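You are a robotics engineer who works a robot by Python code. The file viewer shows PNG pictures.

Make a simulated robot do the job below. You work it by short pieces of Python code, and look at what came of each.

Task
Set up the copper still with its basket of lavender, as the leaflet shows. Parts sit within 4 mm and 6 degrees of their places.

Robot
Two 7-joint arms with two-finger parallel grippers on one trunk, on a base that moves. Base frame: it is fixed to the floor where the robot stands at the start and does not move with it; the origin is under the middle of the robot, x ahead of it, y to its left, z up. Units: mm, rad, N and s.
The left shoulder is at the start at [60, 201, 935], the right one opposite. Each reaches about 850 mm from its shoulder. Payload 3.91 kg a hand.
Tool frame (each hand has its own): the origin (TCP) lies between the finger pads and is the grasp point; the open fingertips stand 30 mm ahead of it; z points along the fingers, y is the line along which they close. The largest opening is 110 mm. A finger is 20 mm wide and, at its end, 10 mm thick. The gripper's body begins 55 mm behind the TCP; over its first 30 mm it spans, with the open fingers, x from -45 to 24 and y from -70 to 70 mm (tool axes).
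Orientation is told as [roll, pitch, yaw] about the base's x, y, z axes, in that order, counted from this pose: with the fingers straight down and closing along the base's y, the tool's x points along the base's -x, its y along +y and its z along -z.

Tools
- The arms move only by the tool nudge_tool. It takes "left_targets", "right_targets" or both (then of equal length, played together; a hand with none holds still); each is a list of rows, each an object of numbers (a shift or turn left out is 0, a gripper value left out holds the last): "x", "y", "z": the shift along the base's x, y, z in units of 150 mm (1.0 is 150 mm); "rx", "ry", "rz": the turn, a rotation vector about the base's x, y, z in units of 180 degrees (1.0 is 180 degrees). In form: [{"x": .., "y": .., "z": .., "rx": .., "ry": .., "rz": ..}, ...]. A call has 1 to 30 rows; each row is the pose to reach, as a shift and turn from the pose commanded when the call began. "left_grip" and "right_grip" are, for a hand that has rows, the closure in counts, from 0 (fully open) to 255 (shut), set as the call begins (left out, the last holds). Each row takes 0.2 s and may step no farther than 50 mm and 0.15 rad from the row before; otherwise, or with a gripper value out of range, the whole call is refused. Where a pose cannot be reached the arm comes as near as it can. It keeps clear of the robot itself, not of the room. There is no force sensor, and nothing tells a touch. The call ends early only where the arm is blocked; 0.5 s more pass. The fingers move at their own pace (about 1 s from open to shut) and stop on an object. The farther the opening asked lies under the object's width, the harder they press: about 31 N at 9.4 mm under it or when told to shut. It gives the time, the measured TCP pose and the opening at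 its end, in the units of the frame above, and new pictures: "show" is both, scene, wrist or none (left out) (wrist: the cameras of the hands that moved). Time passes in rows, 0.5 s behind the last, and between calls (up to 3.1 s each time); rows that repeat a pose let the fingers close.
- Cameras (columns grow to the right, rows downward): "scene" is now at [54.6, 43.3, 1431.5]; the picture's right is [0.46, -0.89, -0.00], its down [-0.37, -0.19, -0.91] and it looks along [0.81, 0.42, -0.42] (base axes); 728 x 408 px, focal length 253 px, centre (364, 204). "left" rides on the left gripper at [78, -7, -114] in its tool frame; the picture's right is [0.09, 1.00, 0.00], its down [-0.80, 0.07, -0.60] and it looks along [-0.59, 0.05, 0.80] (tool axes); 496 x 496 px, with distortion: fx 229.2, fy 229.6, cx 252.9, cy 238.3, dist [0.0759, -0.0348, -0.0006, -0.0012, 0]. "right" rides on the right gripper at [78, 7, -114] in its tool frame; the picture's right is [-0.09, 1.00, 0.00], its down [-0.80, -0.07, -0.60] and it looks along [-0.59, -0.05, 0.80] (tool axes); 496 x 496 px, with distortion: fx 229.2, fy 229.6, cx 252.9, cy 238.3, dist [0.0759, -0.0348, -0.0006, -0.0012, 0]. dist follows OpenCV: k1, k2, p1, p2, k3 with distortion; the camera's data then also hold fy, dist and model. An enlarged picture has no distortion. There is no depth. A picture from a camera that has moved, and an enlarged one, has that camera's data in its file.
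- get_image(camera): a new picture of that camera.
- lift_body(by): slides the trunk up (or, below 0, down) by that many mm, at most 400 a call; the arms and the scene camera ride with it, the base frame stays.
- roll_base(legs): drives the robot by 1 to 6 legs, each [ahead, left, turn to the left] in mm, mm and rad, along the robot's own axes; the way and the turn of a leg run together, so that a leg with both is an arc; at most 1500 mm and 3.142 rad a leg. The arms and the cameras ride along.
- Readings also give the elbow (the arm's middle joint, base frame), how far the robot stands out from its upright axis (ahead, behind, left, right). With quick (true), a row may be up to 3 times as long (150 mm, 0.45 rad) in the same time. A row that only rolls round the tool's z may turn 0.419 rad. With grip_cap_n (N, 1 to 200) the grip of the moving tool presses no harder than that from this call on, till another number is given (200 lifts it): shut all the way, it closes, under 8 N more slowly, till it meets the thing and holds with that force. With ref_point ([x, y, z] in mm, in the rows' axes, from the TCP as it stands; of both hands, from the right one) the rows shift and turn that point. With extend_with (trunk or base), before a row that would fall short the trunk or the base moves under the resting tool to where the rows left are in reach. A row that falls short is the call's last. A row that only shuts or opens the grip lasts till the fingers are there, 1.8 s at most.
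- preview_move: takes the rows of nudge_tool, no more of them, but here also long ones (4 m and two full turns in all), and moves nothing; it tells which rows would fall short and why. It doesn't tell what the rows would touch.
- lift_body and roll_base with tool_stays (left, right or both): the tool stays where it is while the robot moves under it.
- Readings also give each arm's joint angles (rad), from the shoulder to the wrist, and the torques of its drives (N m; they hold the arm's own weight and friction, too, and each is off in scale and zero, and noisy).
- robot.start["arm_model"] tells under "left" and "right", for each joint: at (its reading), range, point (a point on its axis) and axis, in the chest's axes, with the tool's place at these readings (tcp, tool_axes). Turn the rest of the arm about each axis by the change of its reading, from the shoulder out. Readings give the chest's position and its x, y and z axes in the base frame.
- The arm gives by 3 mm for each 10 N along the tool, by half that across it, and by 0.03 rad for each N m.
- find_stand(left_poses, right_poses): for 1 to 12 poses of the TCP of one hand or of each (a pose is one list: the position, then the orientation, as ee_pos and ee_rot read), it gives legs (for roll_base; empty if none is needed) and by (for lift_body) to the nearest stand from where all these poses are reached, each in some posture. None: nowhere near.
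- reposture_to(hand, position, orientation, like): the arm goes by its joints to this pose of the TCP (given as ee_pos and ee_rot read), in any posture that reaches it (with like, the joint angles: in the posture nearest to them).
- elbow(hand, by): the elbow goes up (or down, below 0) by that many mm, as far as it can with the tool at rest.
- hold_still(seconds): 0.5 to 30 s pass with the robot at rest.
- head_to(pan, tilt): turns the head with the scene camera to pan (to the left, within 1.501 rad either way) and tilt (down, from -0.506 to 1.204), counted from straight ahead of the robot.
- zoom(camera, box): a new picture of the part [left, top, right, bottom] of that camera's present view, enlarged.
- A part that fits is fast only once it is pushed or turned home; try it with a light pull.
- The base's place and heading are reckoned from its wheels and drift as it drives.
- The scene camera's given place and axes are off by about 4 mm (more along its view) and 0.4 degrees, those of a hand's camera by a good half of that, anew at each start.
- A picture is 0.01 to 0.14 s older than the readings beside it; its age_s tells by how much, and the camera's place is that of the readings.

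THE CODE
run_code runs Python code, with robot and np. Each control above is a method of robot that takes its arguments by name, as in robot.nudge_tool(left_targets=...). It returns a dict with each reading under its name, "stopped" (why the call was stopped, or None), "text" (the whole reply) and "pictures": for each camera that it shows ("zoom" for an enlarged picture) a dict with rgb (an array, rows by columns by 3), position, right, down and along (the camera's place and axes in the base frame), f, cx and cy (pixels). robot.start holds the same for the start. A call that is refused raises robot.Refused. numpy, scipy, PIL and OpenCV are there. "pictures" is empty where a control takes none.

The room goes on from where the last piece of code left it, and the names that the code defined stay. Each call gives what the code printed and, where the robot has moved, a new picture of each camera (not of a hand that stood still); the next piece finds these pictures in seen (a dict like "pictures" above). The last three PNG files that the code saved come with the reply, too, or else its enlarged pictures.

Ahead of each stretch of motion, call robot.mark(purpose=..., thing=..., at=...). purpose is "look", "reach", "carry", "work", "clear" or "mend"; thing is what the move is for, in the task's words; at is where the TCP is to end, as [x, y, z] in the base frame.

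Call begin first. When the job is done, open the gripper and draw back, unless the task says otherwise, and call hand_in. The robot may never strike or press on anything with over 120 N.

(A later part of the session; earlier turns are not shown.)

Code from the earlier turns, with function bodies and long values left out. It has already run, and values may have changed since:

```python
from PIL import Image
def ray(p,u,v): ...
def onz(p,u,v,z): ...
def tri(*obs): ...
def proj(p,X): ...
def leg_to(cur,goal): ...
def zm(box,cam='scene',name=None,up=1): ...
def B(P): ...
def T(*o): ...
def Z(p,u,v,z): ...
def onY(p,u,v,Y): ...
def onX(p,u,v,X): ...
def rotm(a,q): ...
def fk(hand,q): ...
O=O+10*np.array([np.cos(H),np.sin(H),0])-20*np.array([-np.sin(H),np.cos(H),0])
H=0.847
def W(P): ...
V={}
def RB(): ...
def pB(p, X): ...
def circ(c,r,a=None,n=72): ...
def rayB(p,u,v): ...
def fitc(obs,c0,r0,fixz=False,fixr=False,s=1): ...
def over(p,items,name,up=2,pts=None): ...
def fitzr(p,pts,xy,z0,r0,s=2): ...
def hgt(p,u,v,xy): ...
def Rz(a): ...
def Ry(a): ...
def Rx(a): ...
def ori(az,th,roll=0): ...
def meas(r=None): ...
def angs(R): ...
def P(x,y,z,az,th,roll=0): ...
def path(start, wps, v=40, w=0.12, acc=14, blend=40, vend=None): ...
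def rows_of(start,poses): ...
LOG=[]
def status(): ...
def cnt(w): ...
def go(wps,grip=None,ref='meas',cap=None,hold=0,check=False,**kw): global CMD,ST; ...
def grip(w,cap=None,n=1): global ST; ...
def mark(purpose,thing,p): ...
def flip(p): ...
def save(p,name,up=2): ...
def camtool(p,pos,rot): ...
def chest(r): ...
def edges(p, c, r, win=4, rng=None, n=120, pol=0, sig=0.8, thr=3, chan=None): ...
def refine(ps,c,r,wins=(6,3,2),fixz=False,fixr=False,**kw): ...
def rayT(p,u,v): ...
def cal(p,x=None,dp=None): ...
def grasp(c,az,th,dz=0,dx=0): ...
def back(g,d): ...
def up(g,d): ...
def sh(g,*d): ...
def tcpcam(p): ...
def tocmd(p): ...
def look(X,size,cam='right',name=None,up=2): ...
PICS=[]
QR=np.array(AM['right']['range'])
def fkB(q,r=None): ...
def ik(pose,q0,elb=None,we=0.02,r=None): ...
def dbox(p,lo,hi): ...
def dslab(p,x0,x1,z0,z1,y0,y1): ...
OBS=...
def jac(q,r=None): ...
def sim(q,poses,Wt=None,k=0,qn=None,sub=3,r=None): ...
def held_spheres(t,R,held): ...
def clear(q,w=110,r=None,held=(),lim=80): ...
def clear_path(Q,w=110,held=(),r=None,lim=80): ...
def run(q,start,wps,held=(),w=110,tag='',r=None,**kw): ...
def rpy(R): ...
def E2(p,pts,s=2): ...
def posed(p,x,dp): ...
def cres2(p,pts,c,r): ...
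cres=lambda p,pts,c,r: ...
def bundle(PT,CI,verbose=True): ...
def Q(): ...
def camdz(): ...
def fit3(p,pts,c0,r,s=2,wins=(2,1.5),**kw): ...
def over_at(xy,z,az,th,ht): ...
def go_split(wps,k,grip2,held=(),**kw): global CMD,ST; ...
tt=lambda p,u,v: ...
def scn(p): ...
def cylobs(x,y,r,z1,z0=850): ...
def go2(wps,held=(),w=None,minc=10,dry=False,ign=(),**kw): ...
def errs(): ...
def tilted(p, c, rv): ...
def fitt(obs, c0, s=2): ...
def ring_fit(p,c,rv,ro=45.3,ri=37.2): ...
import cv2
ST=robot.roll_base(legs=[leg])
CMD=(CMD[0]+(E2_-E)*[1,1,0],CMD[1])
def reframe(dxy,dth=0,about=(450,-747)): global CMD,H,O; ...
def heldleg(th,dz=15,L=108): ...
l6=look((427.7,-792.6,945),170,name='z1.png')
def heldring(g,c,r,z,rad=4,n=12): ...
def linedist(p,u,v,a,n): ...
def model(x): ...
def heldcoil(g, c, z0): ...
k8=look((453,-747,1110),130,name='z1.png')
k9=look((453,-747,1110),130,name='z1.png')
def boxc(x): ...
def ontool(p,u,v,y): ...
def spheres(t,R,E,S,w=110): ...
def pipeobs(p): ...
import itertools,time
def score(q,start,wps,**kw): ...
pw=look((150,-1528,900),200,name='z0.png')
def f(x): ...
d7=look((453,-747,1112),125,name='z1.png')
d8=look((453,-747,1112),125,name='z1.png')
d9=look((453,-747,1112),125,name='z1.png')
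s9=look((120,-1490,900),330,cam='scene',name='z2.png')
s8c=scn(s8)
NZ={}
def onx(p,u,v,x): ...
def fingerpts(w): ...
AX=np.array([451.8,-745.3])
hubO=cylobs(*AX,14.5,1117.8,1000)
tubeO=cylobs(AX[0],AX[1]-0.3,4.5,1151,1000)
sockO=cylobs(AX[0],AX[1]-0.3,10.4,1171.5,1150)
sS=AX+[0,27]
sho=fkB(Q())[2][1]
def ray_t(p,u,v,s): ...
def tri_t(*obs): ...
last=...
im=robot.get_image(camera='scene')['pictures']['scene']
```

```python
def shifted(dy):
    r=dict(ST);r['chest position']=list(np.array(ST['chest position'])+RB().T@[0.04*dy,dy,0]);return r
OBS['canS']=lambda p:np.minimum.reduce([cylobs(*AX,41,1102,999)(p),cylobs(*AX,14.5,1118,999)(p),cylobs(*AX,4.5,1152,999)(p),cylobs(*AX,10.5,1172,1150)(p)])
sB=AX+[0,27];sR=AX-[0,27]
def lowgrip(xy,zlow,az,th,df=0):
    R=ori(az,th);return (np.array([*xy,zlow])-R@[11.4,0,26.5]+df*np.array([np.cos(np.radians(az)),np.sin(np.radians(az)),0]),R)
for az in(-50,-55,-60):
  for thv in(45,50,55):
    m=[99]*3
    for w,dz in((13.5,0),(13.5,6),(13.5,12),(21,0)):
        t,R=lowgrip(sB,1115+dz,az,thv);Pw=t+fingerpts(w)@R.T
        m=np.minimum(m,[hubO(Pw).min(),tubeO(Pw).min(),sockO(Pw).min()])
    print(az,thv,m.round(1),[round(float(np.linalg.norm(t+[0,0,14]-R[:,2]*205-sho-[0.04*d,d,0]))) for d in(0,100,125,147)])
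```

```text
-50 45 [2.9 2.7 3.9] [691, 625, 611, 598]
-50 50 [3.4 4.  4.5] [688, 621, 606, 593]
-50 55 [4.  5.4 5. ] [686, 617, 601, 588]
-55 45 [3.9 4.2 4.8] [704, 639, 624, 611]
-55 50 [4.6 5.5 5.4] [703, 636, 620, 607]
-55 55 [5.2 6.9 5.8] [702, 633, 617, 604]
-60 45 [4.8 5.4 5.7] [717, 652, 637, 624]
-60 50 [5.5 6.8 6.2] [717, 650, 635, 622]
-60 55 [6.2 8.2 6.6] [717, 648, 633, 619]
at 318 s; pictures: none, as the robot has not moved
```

```python
rng=np.random.default_rng(0)
def score2(q,start,wps,r=None,**kw):
    pp=path(start,wps,**kw);Qs=sim(q,pp,sub=2,r=r)
    lim=np.minimum(Qs-QR[:,0],QR[:,1]-Qs).min();D=np.abs(np.diff(np.vstack([q,Qs]),axis=0))
    err=np.linalg.norm(fkB(Qs[-1],r)[0]-pp[-1][0])
    return dict(q=Qs[-1],lim=lim,dq=D.max(),n=len(pp),tot=D.sum(),err=err,Qs=Qs)
def search(q,start,mk,grid,r=None,top=4,**kw):
    out=[]
    for pr in itertools.product(*grid):
        s=score2(q,start,mk(*pr),r,**kw);s['pr']=pr
        s['cost']=s['tot']+30*max(0,.3-s['lim'])+30*max(0,s['dq']-.3)+2*max(0,s['n']-29)+s['err'];out.append(s)
    out.sort(key=lambda s:s['cost'])
    for s in out[:top]:print('  ',s['pr'],s['q'].round(2),'lim',round(s['lim'],2),'dq',round(s['dq'],2),'n',s['n'],'tot',round(s['tot'],1))
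    return out
print(QR.T)
TH=52;DY=130;rS=shifted(DY)
print('A lid->blue pick')
def mkA(az,a1,t1,a2,t2):
    g=lowgrip(NZ['blue'],875.7,az,TH)
    return [sh(CMD,-8,0,25),sh(CMD,-52,0,52),P(410,-960,1165,a1,t1),P(300,-1270,1060,a2,t2),up(g,90),up(g,35),g]
oA=search(Q(),CMD,mkA,[(-30,-50,-70,-90),(0,-20),(40,52),(-20,-50,-80),(25,52)],v=47,blend=[12,25,90,90,40,5],top=8)
```

```text
[[-2.25 -1.47 -2.57  0.03 -2.86 -2.01 -3.  ]
 [ 2.25  2.06  2.57  2.65  2.86  2.01  3.  ]]
A lid->blue pick
   (-70, 0, 40, -20, 25) [ 1.6   0.61 -0.26  2.16  0.07 -0.83  0.28] lim 0.42 dq 0.25 n 27 tot 9.7
   (-70, -20, 40, -20, 25) [ 1.62  0.6  -0.23  2.16  0.08 -0.83  0.26] lim 0.42 dq 0.28 n 27 tot 10.0
   (-70, 0, 52, -20, 25) [ 1.66  0.6  -0.19  2.16  0.09 -0.83  0.23] lim 0.42 dq 0.32 n 27 tot 10.7
   (-70, -20, 52, -20, 25) [ 1.67  0.6  -0.18  2.16  0.09 -0.83  0.22] lim 0.42 dq 0.34 n 27 tot 11.1
   (-90, -20, 40, -20, 25) [ 0.78  1.03 -1.17  2.07 -0.03 -0.42  1.31] lim 0.49 dq 0.31 n 29 tot 12.2
   (-90, 0, 52, -20, 25) [ 0.8   1.01 -1.14  2.07  0.03 -0.42  1.23] lim 0.49 dq 0.29 n 29 tot 12.5
   (-90, -20, 52, -20, 25) [ 0.8   1.   -1.13  2.07  0.05 -0.42  1.21] lim 0.49 dq 0.33 n 29 tot 12.7
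   (-90, 0, 40, -20, 25) [ 0.77  1.05 -1.19  2.07 -0.07 -0.42  1.37] lim 0.49 dq 0.34 n 29 tot 12.4
at 318 s; pictures: none, as the robot has not moved
```

```python
qA=oA[0]['q'];gB=lowgrip(NZ['blue'],875.7,-70,TH)
# lift, then the base carries the arm
gl_=up(gB,70);qL=score2(qA,gB,[gl_])['q'];st=sh(gl_,0.04*DY,DY,0)
pB_=lowgrip(sB,1115,-55,TH);pR_=lambda az:lowgrip(sR,1115,az,TH)
print('B -> blue place')
def mkB(a1,a2,t1): return [P(300,-1210,1120,a1,t1),P(400,-900,1215,a2,TH),sh(pB_,-45,5,62),up(pB_,13),pB_]
oB=search(qL,st,mkB,[(-110,-90,-70,-40,-10),(-70,-55,-30),(30,TH)],r=rS,v=47,blend=[90,90,35,5])
for s in oB[:1]:
    qB=s['q']
    print('C -> red pick')
    def mkC(az,a1,t1,a2,t2):
        g=lowgrip(NZ['red'],875.7,az,TH)
        return [sh(back(pB_,35),0,0,15),P(370,-800,1225,a1,t1),P(400,-1000,1170,(a1+a2)/2,(t1+t2)/2),P(270,-1290,1060,a2,t2),up(g,90),up(g,35),g]
    oC=search(qB,pB_,mkC,[(-60,-80,-100),(-55,-25),(52,),(-30,-60,-90),(20,35,52)],r=rS,v=48,blend=[15,50,90,90,40,5],top=6)
```

```text
B -> blue place
   (-70, -55, 52) [ 0.09  1.    0.1   0.68  1.81 -1.64 -1.38] lim 0.29 dq 0.35 n 23 tot 9.8
   (-70, -30, 52) [ 0.1   1.    0.11  0.68  1.8  -1.64 -1.38] lim 0.3 dq 0.35 n 23 tot 10.1
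   (-70, -70, 52) [ 0.09  0.99  0.09  0.68  1.82 -1.64 -1.38] lim 0.28 dq 0.35 n 23 tot 9.9
   (-40, -30, 52) [ 0.13  1.    0.21  0.68  1.72 -1.67 -1.37] lim 0.26 dq 0.35 n 23 tot 10.8
C -> red pick
   (-100, -55, 52, -90, 52) [ 1.47  0.87 -0.63  1.43  1.42 -0.16 -0.48] lim 0.3 dq 0.25 n 27 tot 8.2
   (-100, -25, 52, -90, 52) [ 1.43  0.89 -0.7   1.43  1.42 -0.12 -0.44] lim 0.31 dq 0.28 n 28 tot 8.9
   (-100, -55, 52, -90, 35) [ 1.32  0.99 -0.93  1.43  2.04  0.02 -0.91] lim 0.3 dq 0.24 n 27 tot 9.0
   (-100, -25, 52, -90, 35) [ 1.32  0.99 -0.93  1.43  2.15  0.02 -1.02] lim 0.31 dq 0.28 n 28 tot 9.2
   (-100, -25, 52, -60, 35) [ 1.33  0.98 -0.91  1.43  2.52  0.01 -1.4 ] lim 0.31 dq 0.28 n 28 tot 10.0
   (-100, -55, 52, -60, 35) [ 1.33  0.98 -0.91  1.43  2.42  0.01 -1.3 ] lim 0.3 dq 0.24 n 27 tot 9.9
at 318 s; pictures: none, as the robot has not moved
```

```python
import io,contextlib
def quiet(f,*a,**k):
    with contextlib.redirect_stdout(io.StringIO()):return f(*a,**k)
def show(tag,s):print(tag,s['pr'],s['q'].round(2),'lim',round(s['lim'],2),'dq',round(s['dq'],2),'n',s['n'],'tot',round(s['tot'],1),'cost',round(s['cost'],1))
def uniq(o,k=3,tol=.5):
    out=[]
    for s in o:
        if all(np.abs(s['q']-u['q']).max()>tol for u in out):out.append(s)
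        if len(out)==k:break
    return out
cands=[]
for sC in uniq(oC,5):
    gR=lowgrip(NZ['red'],875.7,sC['pr'][0],TH)
    def mkD(az,a1,t1,a2): return [up(gR,70),P(310,-1240,1120,a1,t1),P(420,-960,1180,a2,TH),sh(pR_(az),0,-12,30),up(pR_(az),13),pR_(az)]
    oD=quiet(search,sC['q'],gR,mkD,[(55,),(-80,-60,-40,-20,0),(25,40,TH),(0,25,50)],r=rS,v=48,blend=[40,90,90,20,5])
    show('C',sC)
    for sD in uniq(oD,2):show('    D',sD);cands.append((sC,sD))
```

```text
C (-100, -55, 52, -90, 52) [ 1.47  0.87 -0.63  1.43  1.42 -0.16 -0.48] lim 0.3 dq 0.25 n 27 tot 8.2 cost 8.3
    D (55, -20, 40, 25) [ 1.01  0.46  0.54  1.39  0.31  0.57 -1.16] lim 0.6 dq 0.34 n 28 tot 9.0 cost 10.1
    D (55, -40, 40, 25) [ 0.1   0.53 -0.83  1.39  1.22  0.89 -1.66] lim 0.77 dq 0.25 n 29 tot 11.1 cost 11.1
C (-100, -55, 52, -90, 35) [ 1.32  0.99 -0.93  1.43  2.04  0.02 -0.91] lim 0.3 dq 0.24 n 27 tot 9.0 cost 9.1
    D (55, -20, 52, 25) [-0.12  0.82 -1.42  1.39  1.64  1.23 -1.71] lim 0.69 dq 0.3 n 28 tot 8.6 cost 8.6
    D (55, 0, 25, 25) [ 0.3   0.46 -0.51  1.39  1.03  0.78 -1.58] lim 0.84 dq 0.14 n 31 tot 8.8 cost 12.8
C (-60, -25, 52, -90, 35) [ 1.64  0.91 -0.73  1.53  2.43  0.75 -2.02] lim 0.31 dq 0.28 n 28 tot 10.2 cost 10.2
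    D (55, 0, 40, 50) [ 0.41  0.44 -0.33  1.39  0.93  0.73 -1.54] lim 0.45 dq 0.16 n 25 tot 6.4 cost 6.4
    D (55, -20, 40, 0) [ 0.76  0.42  0.17  1.39  0.61  0.62 -1.35] lim 0.45 dq 0.31 n 28 tot 13.8 cost 14.1
C (-80, -55, 52, -60, 52) [ 1.98  0.75  0.02  1.54  0.29 -0.37 -0.03] lim 0.27 dq 0.24 n 27 tot 10.7 cost 11.5
    D (55, -40, 25, 25) [ 0.79  0.43  0.21  1.39  0.58  0.61 -1.34] lim 0.27 dq 0.2 n 28 tot 9.0 cost 9.8
    D (55, -40, 40, 25) [ 0.4   0.44 -0.35  1.39  0.94  0.73 -1.54] lim 0.27 dq 0.36 n 28 tot 10.2 cost 13.0
C (-80, -55, 52, -90, 35) [ 1.32  1.08 -1.11  1.54  2.53  0.52 -1.51] lim 0.3 dq 0.42 n 27 tot 10.5 cost 14.2
    D (55, 0, 40, 50) [ 0.03  0.58 -0.97  1.39  1.31  0.96 -1.68] lim 0.35 dq 0.11 n 28 tot 6.6 cost 6.6
    D (55, -80, 52, 50) [ 1.18  0.53  0.84  1.39 -0.01  0.55 -0.94] lim 0.1 dq 1.86 n 35 tot 23.1 cost 88.0
at 318 s; pictures: none, as the robot has not moved
```

```python
s9c=scn(s9)
hL=fitc([E2(s9c,[(290,615),(305,643),(340,657),(375,648),(395,622)])],np.array([135,-1395,863.5]),12.3,fixz=True,fixr=True)[0]
hR=fitc([E2(s9c,[(900,305),(915,335),(955,348),(990,335),(1005,310)])],np.array([135,-1577,863.5]),12.3,fixz=True,fixr=True)[0]
print(hL,hR,np.linalg.norm(hL-hR),'holder tops',hgt(s9c,349/2,558/2,hL),hgt(s9c,965/2,257/2,hR))
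def onX(p,u,v,X):
    o,d=rayB(p,u/2,v/2);return (o+d*(X-o[0])/d[0]).round(1)
Xp=(hL[0]+hR[0])/2
print('brass top',onX(s9c,486,355,Xp),'ring',onX(s9c,478,412,Xp),'bar',[onX(s9c,u,v,Xp).tolist() for u,v in((420,447),(560,388),(750,305),(930,226))],'legs',onX(s9c,352,545,Xp),onX(s9c,970,250,Xp))
print('brass dia',np.linalg.norm(onX(s9c,453,357,Xp)-hgt(s9c,519/2,357/2,onX(s9c,486,355,Xp)[:2])))
tb=fitc([E2(s9c,[(1131,500),(1143,522),(1170,531),(1197,524),(1210,505)])],np.array([65,-1581,863.5]),9,fixz=True);print('thermo holder',tb)
dial=[(1137,392),(1150,358),(1195,341),(1245,351),(1278,380),(1285,410),(1268,438),(1230,448),(1180,438),(1148,417)]
print('dial',fitzr(s9c,dial,tb[0][:2],900,17)[0],'dial bottom',fitzr(s9c,[(1127,420),(1140,450),(1175,476),(1215,484),(1255,473),(1278,445)],tb[0][:2],890,17)[0])
print('pipe in hand pic',[onX(pw,u,v,Xp).tolist() for u,v in((10,915),(400,900),(740,882),(835,960))])
```

```text
[  134.63 -1394.99   863.5 ] [  134.8  -1576.17   863.5 ] 181.1742414287731 holder tops [  134.82 -1394.79   883.52] [  135.29 -1575.81   882.32]
brass top [  134.7 -1424.4   936.2] ring [  134.7 -1425.4   916.2] bar [[134.7, -1410.0, 913.5], [134.7, -1449.0, 910.2], [134.7, -1504.0, 906.7], [134.7, -1558.7, 903.4]] legs [  134.7 -1394.9   888.3] [  134.7 -1576.    885.3]
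brass dia 15.664136522740597
thermo holder (array([   64.64, -1580.5 ,   863.5 ]), np.float64(9.08231774256647), 0.34901436144385545)
dial [901.94  16.19] dial bottom [891.25  16.95]
pipe in hand pic [[134.7, -1453.9, 909.1], [134.7, -1508.3, 904.2], [134.7, -1561.4, 900.2], [134.7, -1578.5, 882.7]]
at 318 s; pictures: none, as the robot has not moved
```

```python
PB=(134.7,-1425.0);TM=(64.6,-1580.5);DS=np.array([448,-565.5]);PBs=DS+[0.6,-30]
sC,sD=cands[0];qD=sD['q'];print(qD.round(2))
def pipe_chain(qD,rS,azs=(0,-15,-30)):
  for az in azs:
    gP=lowgrip(PB,921.5,az,58,1);pP=lowgrip(PBs,921.5+292,az+1,58,1)
    def mkE(a1,t1,a2,t2): return [sh(back(pR_(55),35),0,0,10),P(420,-1000,1160,a1,t1),P(300,-1250,1080,a2,t2),up(gP,80),up(gP,30),gP]
    oE=quiet(search,qD,pR_(55),mkE,[(30,0),(30,52),(20,0,-30,-60),(15,35,58)],r=rS,v=48,blend=[15,90,90,40,5])
    for sE in uniq(oE,2):
        def mkF(a1,t1,a2): return [up(gP,80),P(330,-1160,1150,az+a1,t1),P(430,-850,1262,az+a2,58),up(pP,24),pP]
        oF=quiet(search,sE['q'],gP,mkF,[(-40,-20,0,20,40),(40,58,70),(-20,0,20)],r=rS,v=48,blend=[40,90,90,5])
        print(az,end=' ');show('E',sE)
        for sF in uniq(oF,1):
            show('     F',sF)
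            for azt in(-15,-30):
                gT=lowgrip(TM,888,azt,65,3);pT=lowgrip(PBs,888+337,azt,65,3)
                def mkG(a1,t1,a2,t2): return [sh(back(pP,40),0,0,5),P(390,-900,1230,a1,t1),P(290,-1280,1090,a2,t2),up(gT,80),up(gT,30),gT]
                sG=quiet(search,sF['q'],pP,mkG,[(0,-40),(58,),(0,-40,-80),(25,45,65)],r=rS,v=49,blend=[15,90,90,40,5])[0]
                def mkH(a1,t1,a2): return [up(gT,80),P(300,-1220,1150,a1,t1),P(420,-850,1275,a2,65),up(pT,32),pT]
                sH=quiet(search,sG['q'],gT,mkH,[(-90,-60,-30,0,20),(45,65),(-50,-25,0)],r=rS,v=49,blend=[40,90,90,5])[0]
                show(f'          G{azt}',sG);show('          H',sH)
pipe_chain(qD,rS)
```

```text
[ 1.01  0.46  0.54  1.39  0.31  0.57 -1.16]
0 E (30, 52, 0, 35) [ 2.21  0.81  0.03  1.35  1.44  1.18 -2.35] lim 0.03 dq 0.2 n 21 tot 6.7 cost 14.8
     F (0, 40, 20) [ 0.18  0.69  0.47  1.11 -1.61  1.09  1.34] lim 0.03 dq 0.4 n 26 tot 14.0 cost 25.1
          G-15 (0, 58, -40, 25) [ 2.25  1.24 -0.24  0.66  1.77  1.29 -2.03] lim 0.0 dq 0.47 n 29 tot 16.9 cost 30.8
          H (-90, 45, -50) [-0.59  1.07 -1.27  0.94  2.82 -0.81 -1.97] lim 0.0 dq 0.76 n 30 tot 14.1 cost 38.9
          G-30 (0, 58, 0, 25) [ 2.13  1.09 -0.32  1.01  2.03  1.13 -2.16] lim 0.12 dq 0.53 n 29 tot 16.2 cost 28.4
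          H (-90, 45, -50) [-0.41  1.19 -1.26  0.55  2.85 -1.24 -1.88] lim 0.0 dq 0.69 n 29 tot 14.0 cost 34.5
0 E (0, 52, -30, 58) [ 2.1   0.81 -0.15  1.35 -1.6  -1.26  0.79] lim 0.15 dq 0.3 n 25 tot 12.0 cost 16.8
     F (-20, 70, 20) [ 0.1   0.67  0.32  1.11 -1.52  1.03  1.34] lim 0.15 dq 0.27 n 26 tot 13.5 cost 18.1
          G-15 (0, 58, 0, 25) [ 2.2   1.26 -0.41  0.66  1.91  1.34 -2.02] lim 0.05 dq 0.51 n 29 tot 16.8 cost 30.4
          H (-90, 45, -50) [-0.59  1.07 -1.27  0.94  2.82 -0.81 -1.97] lim 0.0 dq 0.63 n 30 tot 13.5 cost 34.4
          G-30 (0, 58, 0, 25) [ 2.08  1.11 -0.43  1.01  2.1   1.17 -2.13] lim 0.17 dq 0.5 n 29 tot 16.2 cost 26.3
          H (-90, 45, -50) [-0.42  1.19 -1.26  0.55  2.85 -1.24 -1.88] lim 0.0 dq 0.6 n 29 tot 13.6 cost 31.4
-15 E (0, 52, -30, 58) [ 2.05  0.72 -0.16  1.56 -1.36 -1.09  0.72] lim 0.2 dq 0.3 n 25 tot 11.3 cost 14.4
     F (20, 58, -20) [ 0.21  0.91  0.82  0.89 -1.94  1.49  1.39] lim 0.2 dq 0.34 n 26 tot 11.1 cost 15.4
          G-15 (0, 58, 0, 65) [ 2.24  1.24 -0.27  0.66 -1.35 -1.29  1.11] lim 0.01 dq 0.32 n 29 tot 14.3 cost 23.6
          H (-30, 65, 0) [ 0.23  0.93  0.89  0.94  1.02 -1.53 -1.69] lim 0.01 dq 0.34 n 29 tot 18.1 cost 27.9
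          G-30 (-40, 58, -40, 45) [ 2.24  1.07 -0.09  1.01 -1.27 -1.03  0.94] lim 0.0 dq 0.2 n 29 tot 12.6 cost 21.5
          H (-60, 65, -25) [-0.03  1.05  0.46  0.55  1.28 -1.59 -1.68] lim 0.01 dq 0.49 n 29 tot 15.6 cost 30.3
-15 E (30, 52, 20, 58) [ 2.23  0.72  0.11  1.56  1.68  0.96 -2.44] lim 0.01 dq 0.14 n 21 tot 6.1 cost 15.0
     F (0, 58, 20) [ 0.17  0.88  0.72  0.89  1.28 -1.45 -1.74] lim 0.01 dq 0.2 n 26 tot 11.0 cost 19.7
          G-15 (-40, 58, -40, 65) [ 2.25  1.24 -0.25  0.66 -1.38 -1.29  1.11] lim 0.0 dq 0.37 n 29 tot 16.3 cost 27.4
          H (-30, 65, 0) [ 0.24  0.94  0.91  0.94  1.01 -1.54 -1.7 ] lim 0.0 dq 0.33 n 29 tot 18.5 cost 28.3
          G-30 (-40, 58, -40, 45) [ 2.23  1.07 -0.11  1.01  1.88  1.04 -2.2 ] lim 0.01 dq 0.34 n 29 tot 13.5 cost 23.5
          H (-90, 45, -50) [-0.42  1.19 -1.26  0.55  2.85 -1.24 -1.88] lim 0.0 dq 0.71 n 29 tot 13.9 cost 35.2
-30 E (0, 52, -30, 58) [ 1.97  0.65 -0.17  1.73 -1.04 -0.93  0.63] lim 0.28 dq 0.31 n 25 tot 10.5 cost 11.3
     F (0, 70, 20) [-0.01  1.05  0.55  0.5   1.32 -1.6  -1.75] lim 0.28 dq 0.3 n 26 tot 14.5 cost 15.1
          G-15 (0, 58, -40, 65) [ 2.24  1.24 -0.26  0.66 -1.37 -1.29  1.11] lim 0.01 dq 0.33 n 29 tot 18.3 cost 28.1
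          H (-30, 65, 0) [ 0.23  0.94  0.9   0.94  1.02 -1.53 -1.7 ] lim 0.01 dq 0.33 n 29 tot 18.3 cost 28.1
          G-30 (-40, 58, -40, 65) [ 2.23  1.08 -0.12  1.01 -1.25 -1.04  0.94] lim 0.02 dq 0.34 n 29 tot 15.8 cost 25.7
          H (-60, 65, -25) [-0.04  1.04  0.43  0.55  1.3  -1.59 -1.68] lim 0.02 dq 0.5 n 29 tot 15.6 cost 29.9
-30 E (30, 52, 0, 58) [ 2.21  0.65  0.17  1.73  2.04  0.79 -2.61] lim 0.01 dq 0.16 n 21 tot 6.5 cost 15.3
     F (-20, 40, 20) [ 0.03  1.08  0.77  0.5   1.12 -1.65 -1.76] lim 0.01 dq 0.49 n 26 tot 13.0 cost 27.4
          G-15 (0, 58, 0, 65) [ 2.24  1.24 -0.25  0.66  1.77  1.29 -2.03] lim 0.0 dq 0.35 n 29 tot 15.4 cost 25.8
          H (-90, 45, -50) [-0.59  1.07 -1.27  0.94  2.82 -0.81 -1.97] lim 0.0 dq 0.76 n 30 tot 14.1 cost 38.8
          G-30 (-40, 58, -40, 45) [ 2.24  1.07 -0.09  1.01  1.87  1.03 -2.2 ] lim 0.0 dq 0.24 n 29 tot 13.5 cost 22.4
          H (-90, 45, -50) [-0.42  1.19 -1.26  0.55  2.85 -1.24 -1.88] lim 0.0 dq 0.71 n 29 tot 14.0 cost 35.4
at 318 s; pictures: none, as the robot has not moved
```

```python
r0=shifted(0)
# after the blue nozzle: draw back, swing right, base drives back
out=[]
for a1,t1 in((-40,52),(-20,45)):
    wps=[sh(back(pB_,35),0,0,15),P(365,-790,1225,a1,t1),P(385,-900,1200,a1,t1)]
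    s=score2(qB,pB_,wps,r=rS,v=48,blend=[15,50]);st=sh(wps[-1],-0.04*DY,-DY,0)
    def mkC(az,a2,t2):
        g=lowgrip(NZ['red'],875.7,az,TH);return [P(270,-1290,1060,a2,t2),up(g,90),up(g,35),g]
    oC=quiet(search,s['q'],st,mkC,[(-40,-60,-80,-100),(-30,-60,-90),(20,35,52)],r=r0,v=48,blend=[90,40,5])
    for sC in uniq(oC,3):
        gR=lowgrip(NZ['red'],875.7,sC['pr'][0],TH)
        def mkD(az,a1,t1,a2): return [up(gR,70),P(310,-1240,1120,a1,t1),P(420,-960,1180,a2,TH),sh(pR_(az),0,-12,30),up(pR_(az),13),pR_(az)]
        oD=quiet(search,sC['q'],gR,mkD,[(55,),(-80,-60,-40,-20,0),(25,40,TH),(0,25,50)],r=r0,v=48,blend=[40,90,90,20,5])
        show(f'C{a1}',sC);show('    D',oD[0]);out.append((sC['cost']+oD[0]['cost'],oD[0]['q']))
out.sort(key=lambda t:t[0]);pipe_chain(out[0][1],r0,(0,-15))
```

```text
C-40 (-100, -90, 52) [ 1.34  0.68 -0.45  1.86  1.08 -0.5  -0.13] lim 0.69 dq 0.22 n 19 tot 5.6 cost 5.6
    D (55, 0, 52, 50) [ 0.39  0.57  0.01  1.26 -2.67 -0.49  2.08] lim 0.18 dq 0.36 n 31 tot 11.9 cost 21.4
C-40 (-80, -60, 52) [ 1.56  0.63 -0.31  1.98  0.29 -0.63  0.24] lim 0.51 dq 0.18 n 19 tot 7.3 cost 7.3
    D (55, 0, 52, 50) [ 0.48  0.57  0.16  1.26 -2.83 -0.47  2.19] lim 0.02 dq 0.27 n 28 tot 10.4 cost 18.9
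C-40 (-60, -60, 52) [ 1.73  0.65 -0.31  2.   -0.35 -0.8   0.45] lim 0.46 dq 0.36 n 19 tot 8.8 cost 10.5
    D (55, -20, 40, 25) [ 0.93  0.76  1.01  1.26 -0.8   0.56 -0.23] lim 0.49 dq 0.36 n 25 tot 9.7 cost 11.5
C-20 (-100, -60, 35) [ 1.33  0.68 -0.45  1.86  1.08 -0.5  -0.13] lim 0.64 dq 0.21 n 18 tot 5.9 cost 5.9
    D (55, 0, 52, 50) [ 0.39  0.57  0.01  1.26 -2.66 -0.49  2.08] lim 0.18 dq 0.36 n 31 tot 11.9 cost 21.4
C-20 (-80, -60, 52) [ 1.59  0.63 -0.27  1.98  0.3  -0.64  0.21] lim 0.51 dq 0.18 n 19 tot 7.4 cost 7.4
    D (55, 0, 52, 50) [ 0.49  0.57  0.17  1.26 -2.84 -0.46  2.2 ] lim 0.01 dq 0.27 n 28 tot 10.5 cost 19.3
C-20 (-60, -60, 52) [ 1.76  0.64 -0.27  2.   -0.34 -0.79  0.43] lim 0.46 dq 0.35 n 19 tot 8.9 cost 10.5
    D (55, -20, 40, 25) [ 0.92  0.74  0.98  1.26 -0.75  0.55 -0.25] lim 0.48 dq 0.35 n 25 tot 9.3 cost 10.7
0 E (30, 30, 20, 35) [ 2.22  0.61  0.14  1.88  1.61  1.06 -2.71] lim 0.01 dq 0.34 n 22 tot 10.8 cost 20.9
     F (-40, 40, 20) [-0.07  1.2   0.93  0.31  1.1  -1.27 -2.13] lim 0.01 dq 0.41 n 27 tot 16.3 cost 28.4
          G-15 (-40, 58, -40, 65) [ 2.23  0.92 -0.1   1.44 -1.35 -1.28  0.62] lim 0.01 dq 0.4 n 29 tot 16.4 cost 28.2
          H (-30, 65, 0) [-0.29  1.32 -1.12  0.12  2.86 -1.23 -1.99] lim 0.0 dq 0.76 n 29 tot 21.4 cost 57.6
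          G-30 (-40, 58, -40, 65) [ 2.23  0.84 -0.02  1.64 -1.07 -1.12  0.49] lim 0.01 dq 0.31 n 29 tot 15.5 cost 24.6
          H (-60, 65, -50) [-0.26  1.36 -0.92  0.04  2.58 -1.38 -1.86] lim 0.01 dq 0.73 n 29 tot 19.4 cost 77.9
0 E (30, 52, -30, 58) [ 1.6   0.72 -0.69  1.88 -1.27 -1.48  0.51] lim 0.42 dq 0.63 n 24 tot 14.9 cost 24.8
     F (20, 70, 20) [-0.26  1.15 -0.43  0.31 -0.75  1.08  0.98] lim 0.18 dq 0.49 n 26 tot 12.1 cost 21.4
          G-15 (-40, 58, -80, 25) [ 1.85  1.07 -0.76  1.44 -0.95 -1.63  0.77] lim 0.31 dq 0.31 n 31 tot 13.6 cost 18.1
          H (-90, 65, -50) [-0.3   1.31 -1.13  0.16  2.86 -1.21 -1.99] lim 0.0 dq 0.55 n 30 tot 17.9 cost 50.6
          G-30 (-40, 58, -80, 25) [ 1.67  1.07 -0.88  1.64 -0.67 -1.55  0.85] lim 0.31 dq 0.35 n 30 tot 13.4 cost 17.0
          H (0, 65, -25) [-0.28  1.32 -0.6   0.13 -0.89  1.36  1.33] lim 0.09 dq 0.51 n 29 tot 17.5 cost 67.0
-15 E (0, 52, -30, 35) [ 1.66  0.61 -0.5   2.05 -1.07 -1.26  0.45] lim 0.48 dq 0.34 n 25 tot 12.4 cost 13.8
     F (-20, 70, -20) [-0.28  1.28 -0.96  0.15  2.82 -1.24 -2.04] lim 0.04 dq 0.82 n 26 tot 17.9 cost 58.0
          G-15 (-40, 58, -40, 65) [ 1.67  1.31 -1.18  1.44  2.57  1.85 -2.14] lim 0.01 dq 0.31 n 29 tot 14.0 cost 23.0
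          H (0, 45, -25) [-0.28  1.41 -2.56  0.17  1.19  1.26  1.05] lim 0.0 dq 0.31 n 29 tot 13.0 cost 36.5
          G-30 (-40, 58, -40, 65) [ 1.53  1.29 -1.19  1.64  2.71  1.69 -2.06] lim 0.01 dq 0.31 n 29 tot 13.3 cost 22.2
          H (0, 45, -25) [-0.28  1.41 -2.56  0.11  1.1   1.37  1.22] lim 0.0 dq 0.34 n 29 tot 13.1 cost 60.2
-15 E (30, 52, -30, 35) [ 2.08  0.55  0.02  2.05 -1.15 -1.03  0.33] lim 0.15 dq 0.37 n 24 tot 10.3 cost 16.8
     F (-20, 58, 20) [-0.28  1.28 -0.97  0.15  2.83 -1.24 -2.04] lim 0.04 dq 1.01 n 26 tot 20.3 cost 66.1
          G-15 (-40, 58, -40, 65) [ 1.67  1.31 -1.18  1.44  2.57  1.84 -2.14] lim 0.01 dq 0.31 n 29 tot 14.0 cost 23.2
          H (0, 45, -25) [-0.28  1.41 -2.56  0.17  1.19  1.26  1.05] lim 0.01 dq 0.31 n 29 tot 13.0 cost 36.4
          G-30 (-40, 58, -40, 65) [ 1.53  1.29 -1.19  1.64  2.71  1.69 -2.07] lim 0.0 dq 0.31 n 29 tot 13.3 cost 22.4
          H (0, 45, -25) [-0.28  1.41 -2.56  0.11  1.1   1.37  1.22] lim 0.0 dq 0.34 n 29 tot 13.1 cost 60.2
at 318 s; pictures: none, as the robot has not moved
```

```python
for k in ('s1','s2','s3','sfull','t1','t2','t3','t4','t5','h1','h1b','h2','h2b','h3','r1'):
    p=V[k];print(k,p['rgb'].shape,p.get('t'),round(float(p['f']),0))
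ims=[cv2.resize(V[k]['rgb'],(364,204)) for k in ('s1','s2','s3','sfull','t1','t2','t3','t4','t5','h1','h2','h3')]
Image.fromarray(np.vstack([np.hstack(ims[i:i+4]) for i in(0,4,8)])).save('z0.png')
print(len(PICS),[ (i,p['cam'],p['t']) for i,p in enumerate(PICS[:12])])
```

```text
s1 (408, 728, 3) None 1516.0
s2 (408, 728, 3) None 912.0
s3 (408, 728, 3) None 1755.0
sfull (408, 728, 3) None 253.0
t1 (408, 728, 3) None 1516.0
t2 (408, 728, 3) None 1516.0
t3 (408, 728, 3) None 896.0
t4 (408, 728, 3) None 1663.0
t5 (408, 728, 3) None 1586.0
h1 (496, 496, 3) 16.6 806.0
h1b (496, 496, 3) 16.6 611.0
h2 (496, 496, 3) 18.5 552.0
h2b (496, 496, 3) 18.5 481.0
h3 (496, 496, 3) 21.2 446.0
r1 (496, 496, 3) 10.4 822.0
159 [(0, 'right', 21.2), (1, 'right', 25.4), (2, 'right', 25.4), (3, 'right', 31.5), (4, 'right', 31.5), (5, 'right', 34.6), (6, 'right', 34.6), (7, 'scene', 34.6), (8, 'right', 35.8), (9, 'right', 35.8), (10, 'right', 36.6), (11, 'right', 42.7)]
at 318 s; pictures: z0.png
```

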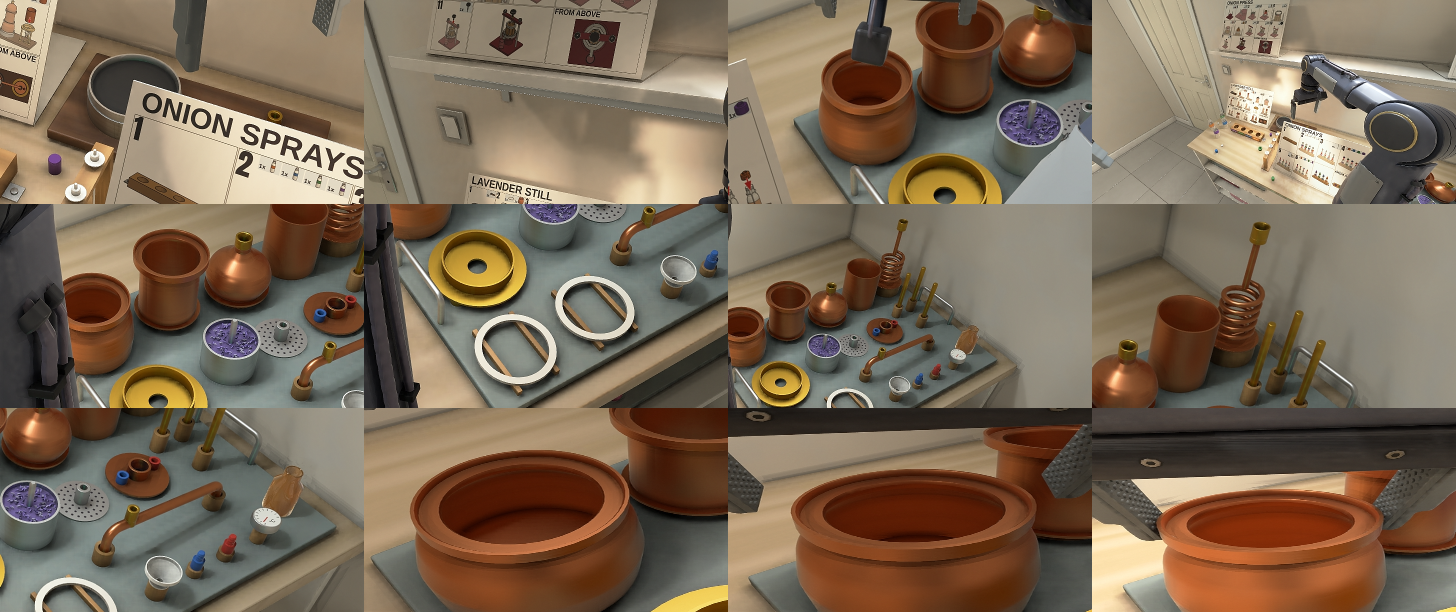

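```python
z=robot.zoom(camera='scene',box=[0,262,122,330])['pictures']['zoom']
Image.fromarray(cv2.resize(z['rgb'],None,fx=2,fy=2,interpolation=cv2.INTER_CUBIC)).save('z0.png')
# rectify the leaflet plane
a,b=np.array([370,0,858.]),np.array([520,0,1127.]);u=(b-a)/np.linalg.norm(b-a)
z2=robot.zoom(camera='scene',box=[0,215,215,336])['pictures']['zoom']
for nm,zz in(('z1.png',z),('z2.png',z2)):
    S_,Y_=np.meshgrid(np.arange(310,-10,-0.33),np.arange(-130,-470,-0.33),indexing='ij')
    Pw=a+S_[...,None]*u;Pw[...,1]=Y_
    Wd=O+Pw.reshape(-1,3)@RB();d=Wd-np.array(zz['position'])
    U=zz['cx']+zz['f']*(d@np.array(zz['right']))/(d@np.array(zz['along']));Vv=zz['cy']+zz['f']*(d@np.array(zz['down']))/(d@np.array(zz['along']))
    Image.fromarray(cv2.remap(zz['rgb'],U.reshape(S_.shape).astype('f4'),Vv.reshape(S_.shape).astype('f4'),cv2.INTER_CUBIC)).save(nm)
```

```text
at 318 s; pictures: z0.png, z1.png, z2.png
```

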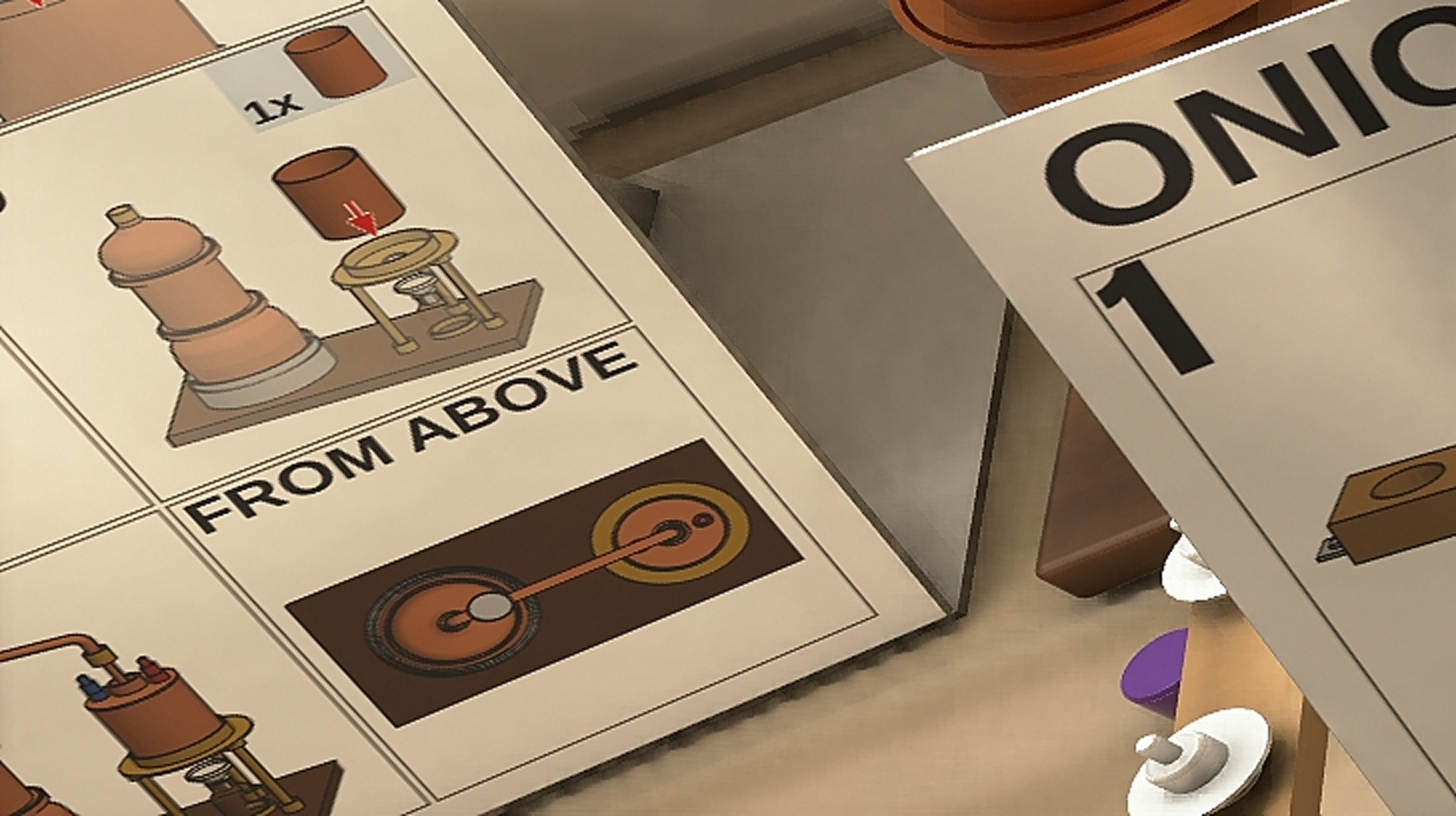

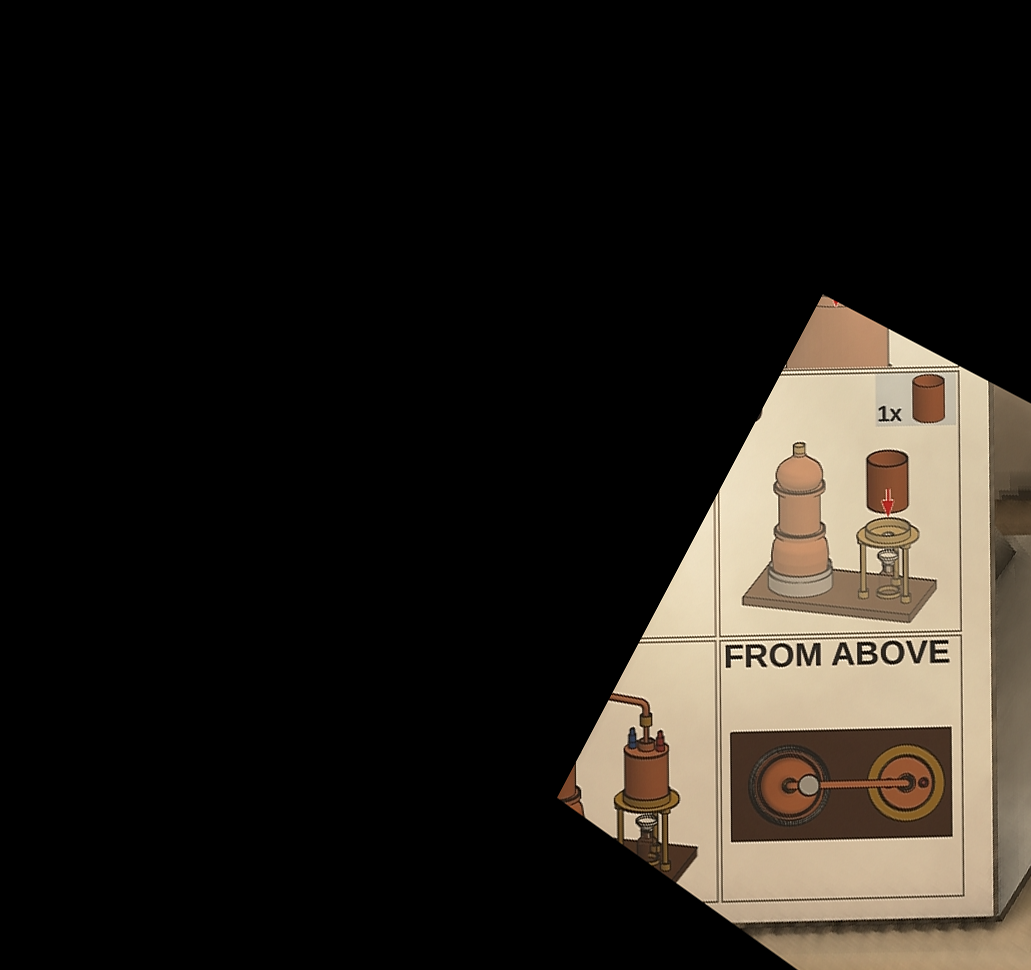

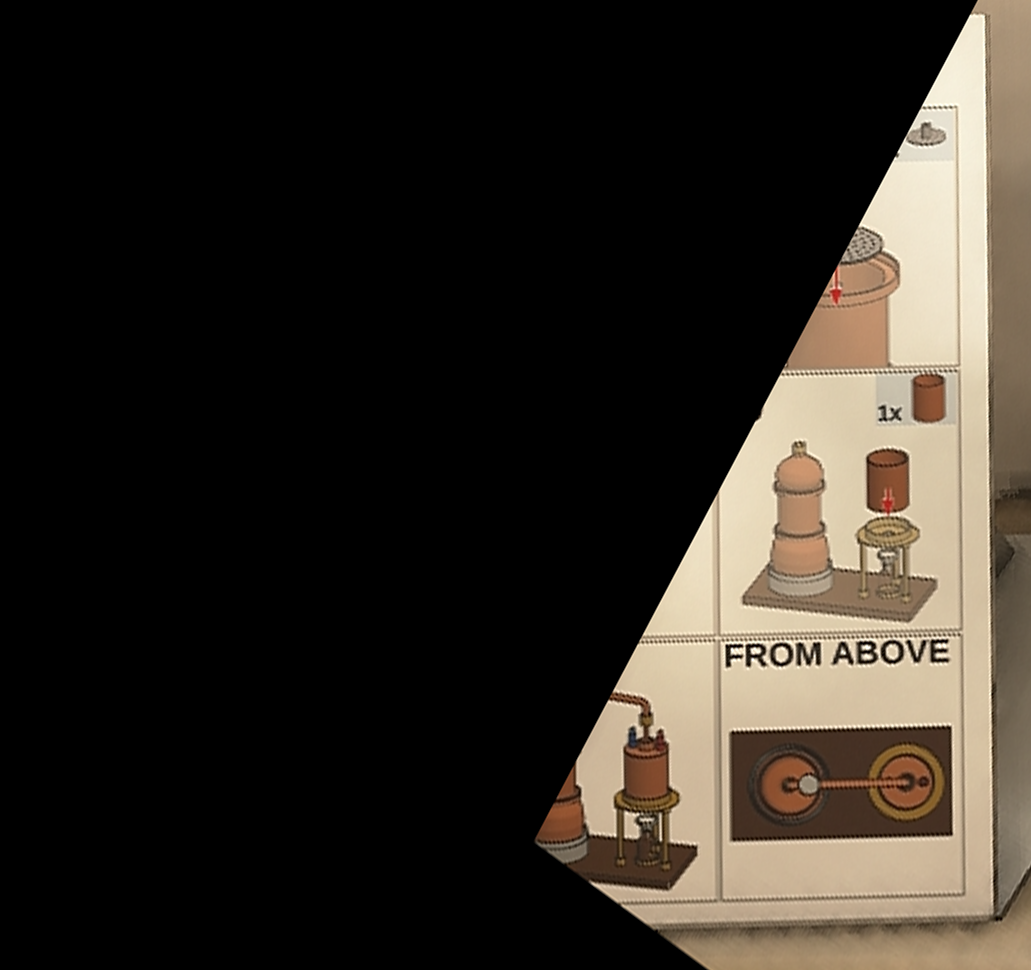

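```python
def pipeobs(p):
    a,b=np.array([134.7,-1400,914.]),np.array([134.7,-1572,902.5]);s=np.clip((p-a)@(b-a)/((b-a)@(b-a)),0,1)
    return np.minimum(np.linalg.norm(p-a-s[:,None]*(b-a),axis=1)-6.5,cylobs(134.7,-1425,8,937)(p))
OBS['pipe']=pipeobs
OBS['noz']=lambda p:np.minimum(cylobs(*NZ['blue'],7,901)(p),cylobs(*NZ['red'],7,901)(p))
OBS['table']=lambda p:dbox(p,[0,-1720,700],[600,0,864])
gB=lowgrip(NZ['blue'],875.7,-70,TH)
wps=[sh(CMD,-8,0,25),sh(CMD,-52,0,52),P(410,-960,1165,0,40),P(300,-1270,1060,-20,25),up(gB,110),up(gB,50)]
mark('reach','blue nozzle',gB)
go2(wps,v=47,blend=[12,25,90,90,45],ign=('canS',),vend=10,dry=True)
```

```text
plan 27 q [ 1.36  0.47 -0.55  2.21 -0.04 -0.7   0.43] lim 3 0.42 dq 0.16 {'onion': (24, 45, 0), 'canS': (22, 51, 3), 'pipe': (19, 51, 26)}
at 318 s; pictures: none, as the robot has not moved
```

```python
go2(wps,v=47,blend=[12,25,90,90,45],ign=('canS',),vend=10)
n1=look((*NZ['blue'],885),110,name='z1.png');print(errs())
over(n1,[circ((*NZ['blue'],873),9.3),circ((*NZ['blue'],887.5),6.75),circ((*NZ['blue'],899.5),4.4),circ((*NZ['red'],873),9.3)],'z1.png')
V['still_s']=look((450,-660,1090),420,cam='scene',name='z0.png')
```

```text
plan 27 q [ 1.36  0.47 -0.55  2.21 -0.04 -0.7   0.43] lim 3 0.42 dq 0.16 {'onion': (24, 45, 0), 'canS': (22, 51, 3), 'pipe': (19, 51, 26)}
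t 324.7 tcp [   60.28 -1459.01   952.1 ] az,tilt,roll [-69.96, 52.25, 0.0] err [0.62 2.55 1.1 ] w 81.5 elbow [   92.36 -1183.63  1346.2 ] q [1.103, 0.565, -0.869, 2.218, -0.155, -0.721, 0.681] chest z 1135.2 stopped None
[0.34 1.5  1.81]
at 325 s; pictures: scene, right, z1.png, z0.png
```

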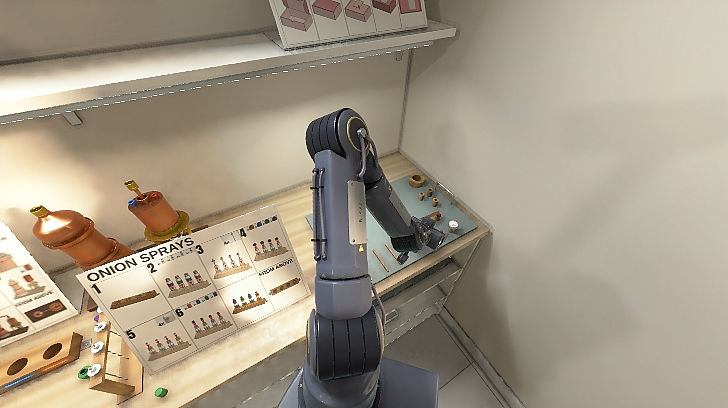

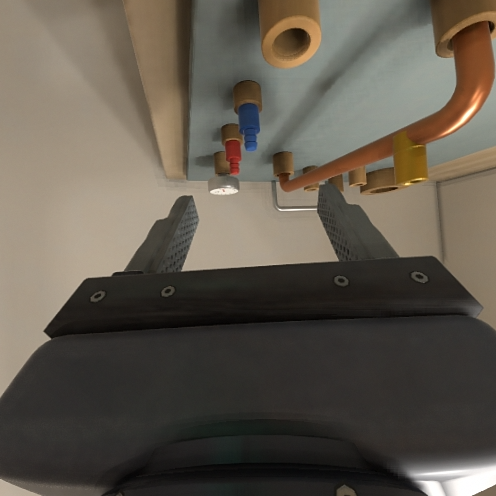

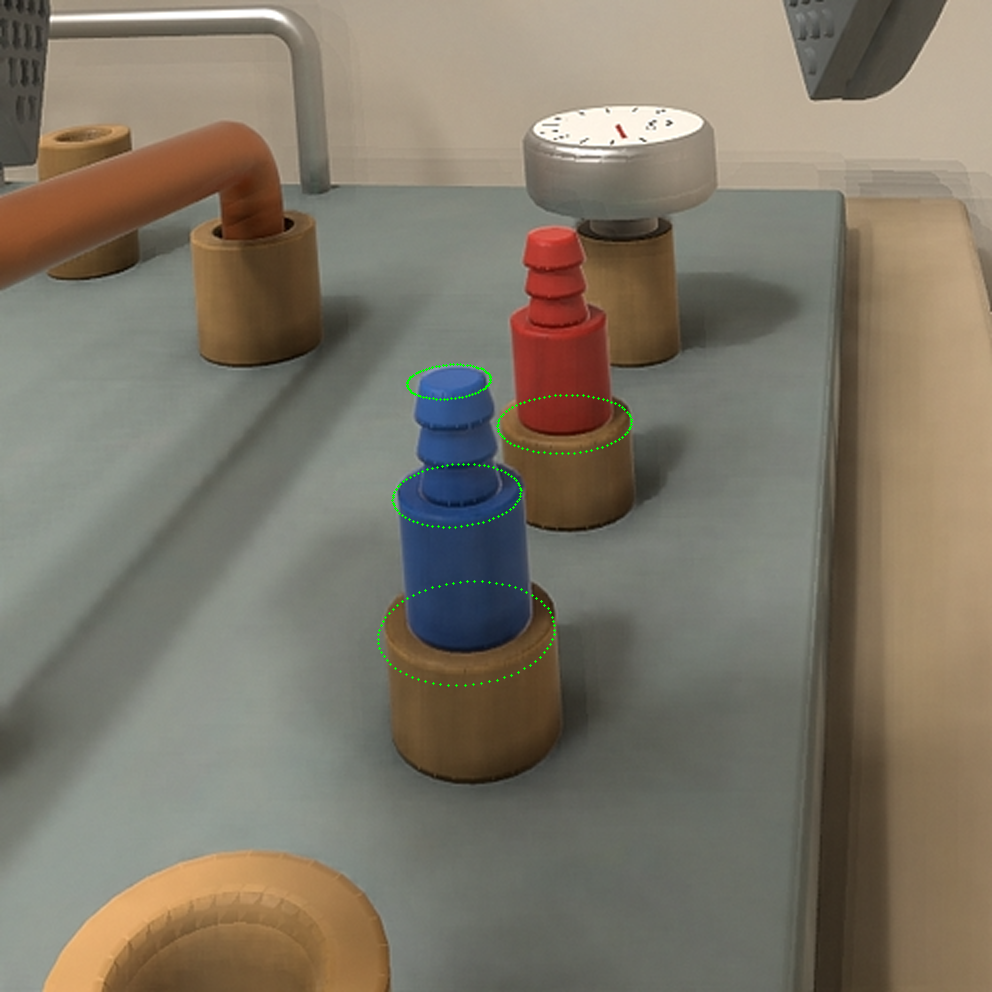

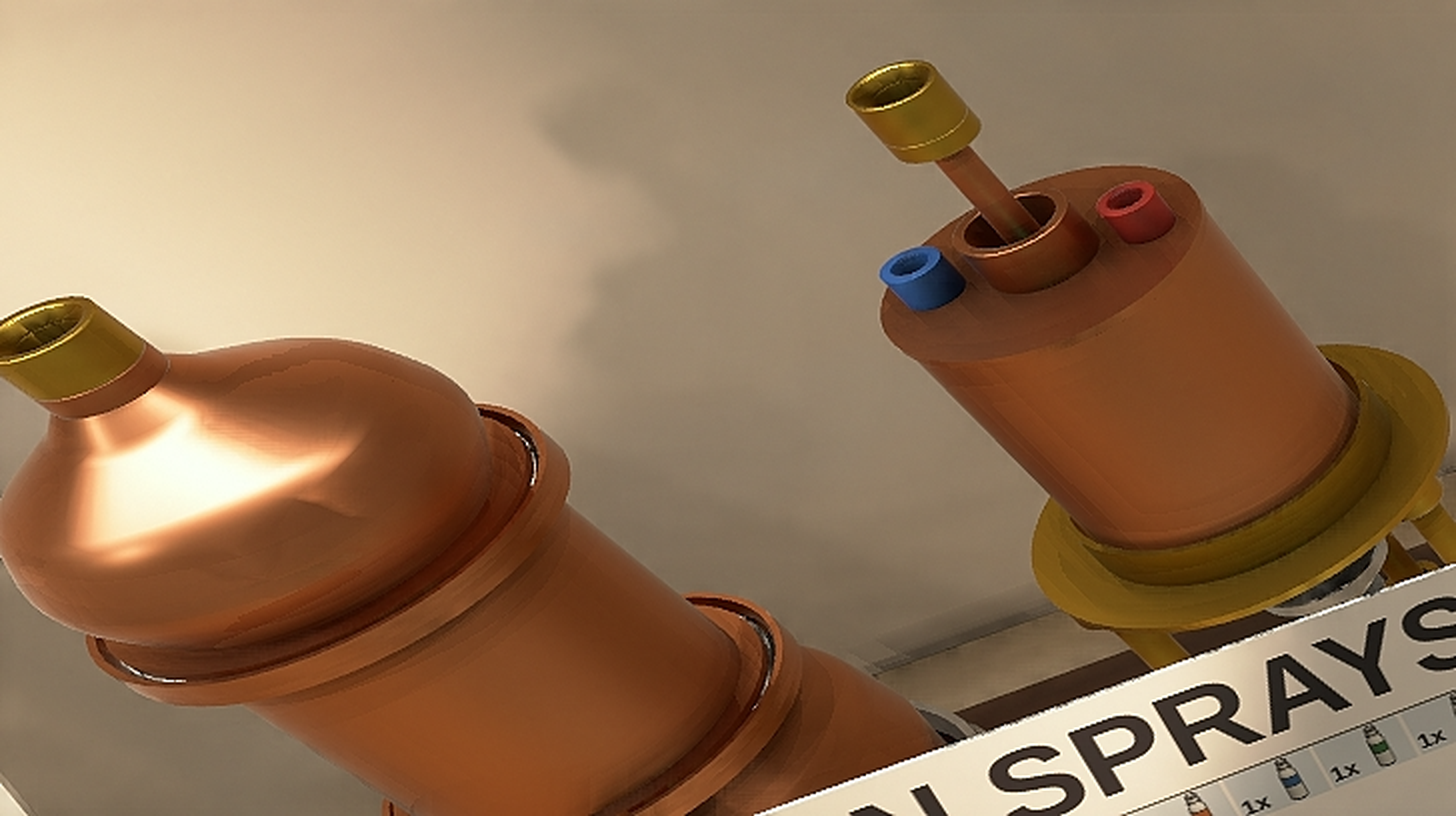

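```python
hb=[(393,740),(410,766),(440,779),(475,783),(515,775),(548,757),(563,725)]
bb=[(408,622),(425,642),(465,651),(505,644),(531,617)]
for z in(861.2,861.7,862.5):
    c,r,e=fitc([E2(n1,hb)],np.array([64,-1475,z]),9.3,fixz=True);print(c,round(r,2),'body bottom',fitzr(n1,bb,c[:2],874,6.75)[0],'top',hgt(n1,452/2,380/2,c[:2]))
print(T((n1,452/2,380/2),(s8c,570/2,373/2)),T((n1,552/2,235/2),(s8c,927/2,188/2)))
V['noz1']=n1
V['pipeB']=look((134.7,-1430,900),150,name='z0.png')
V['thermoB']=look((*TM,885),70,name='z1.png')
```

```text
[   64.71 -1477.14   861.2 ] 9.21 body bottom [873.14   6.64] top [   64.85 -1477.09   898.5 ]
[   64.47 -1476.41   861.7 ] 9.16 body bottom [873.58   6.61] top [   64.61 -1476.37   898.81]
[   64.1  -1475.25   862.5 ] 9.09 body bottom [874.28   6.55] top [   64.23 -1475.21   899.31]
(array([   64.65, -1474.93,   899.58]), [0.5, 0.5]) (array([   64.79, -1525.25,   899.3 ]), [0.4, 0.4])
at 325 s; pictures: z0.png, z1.png
```

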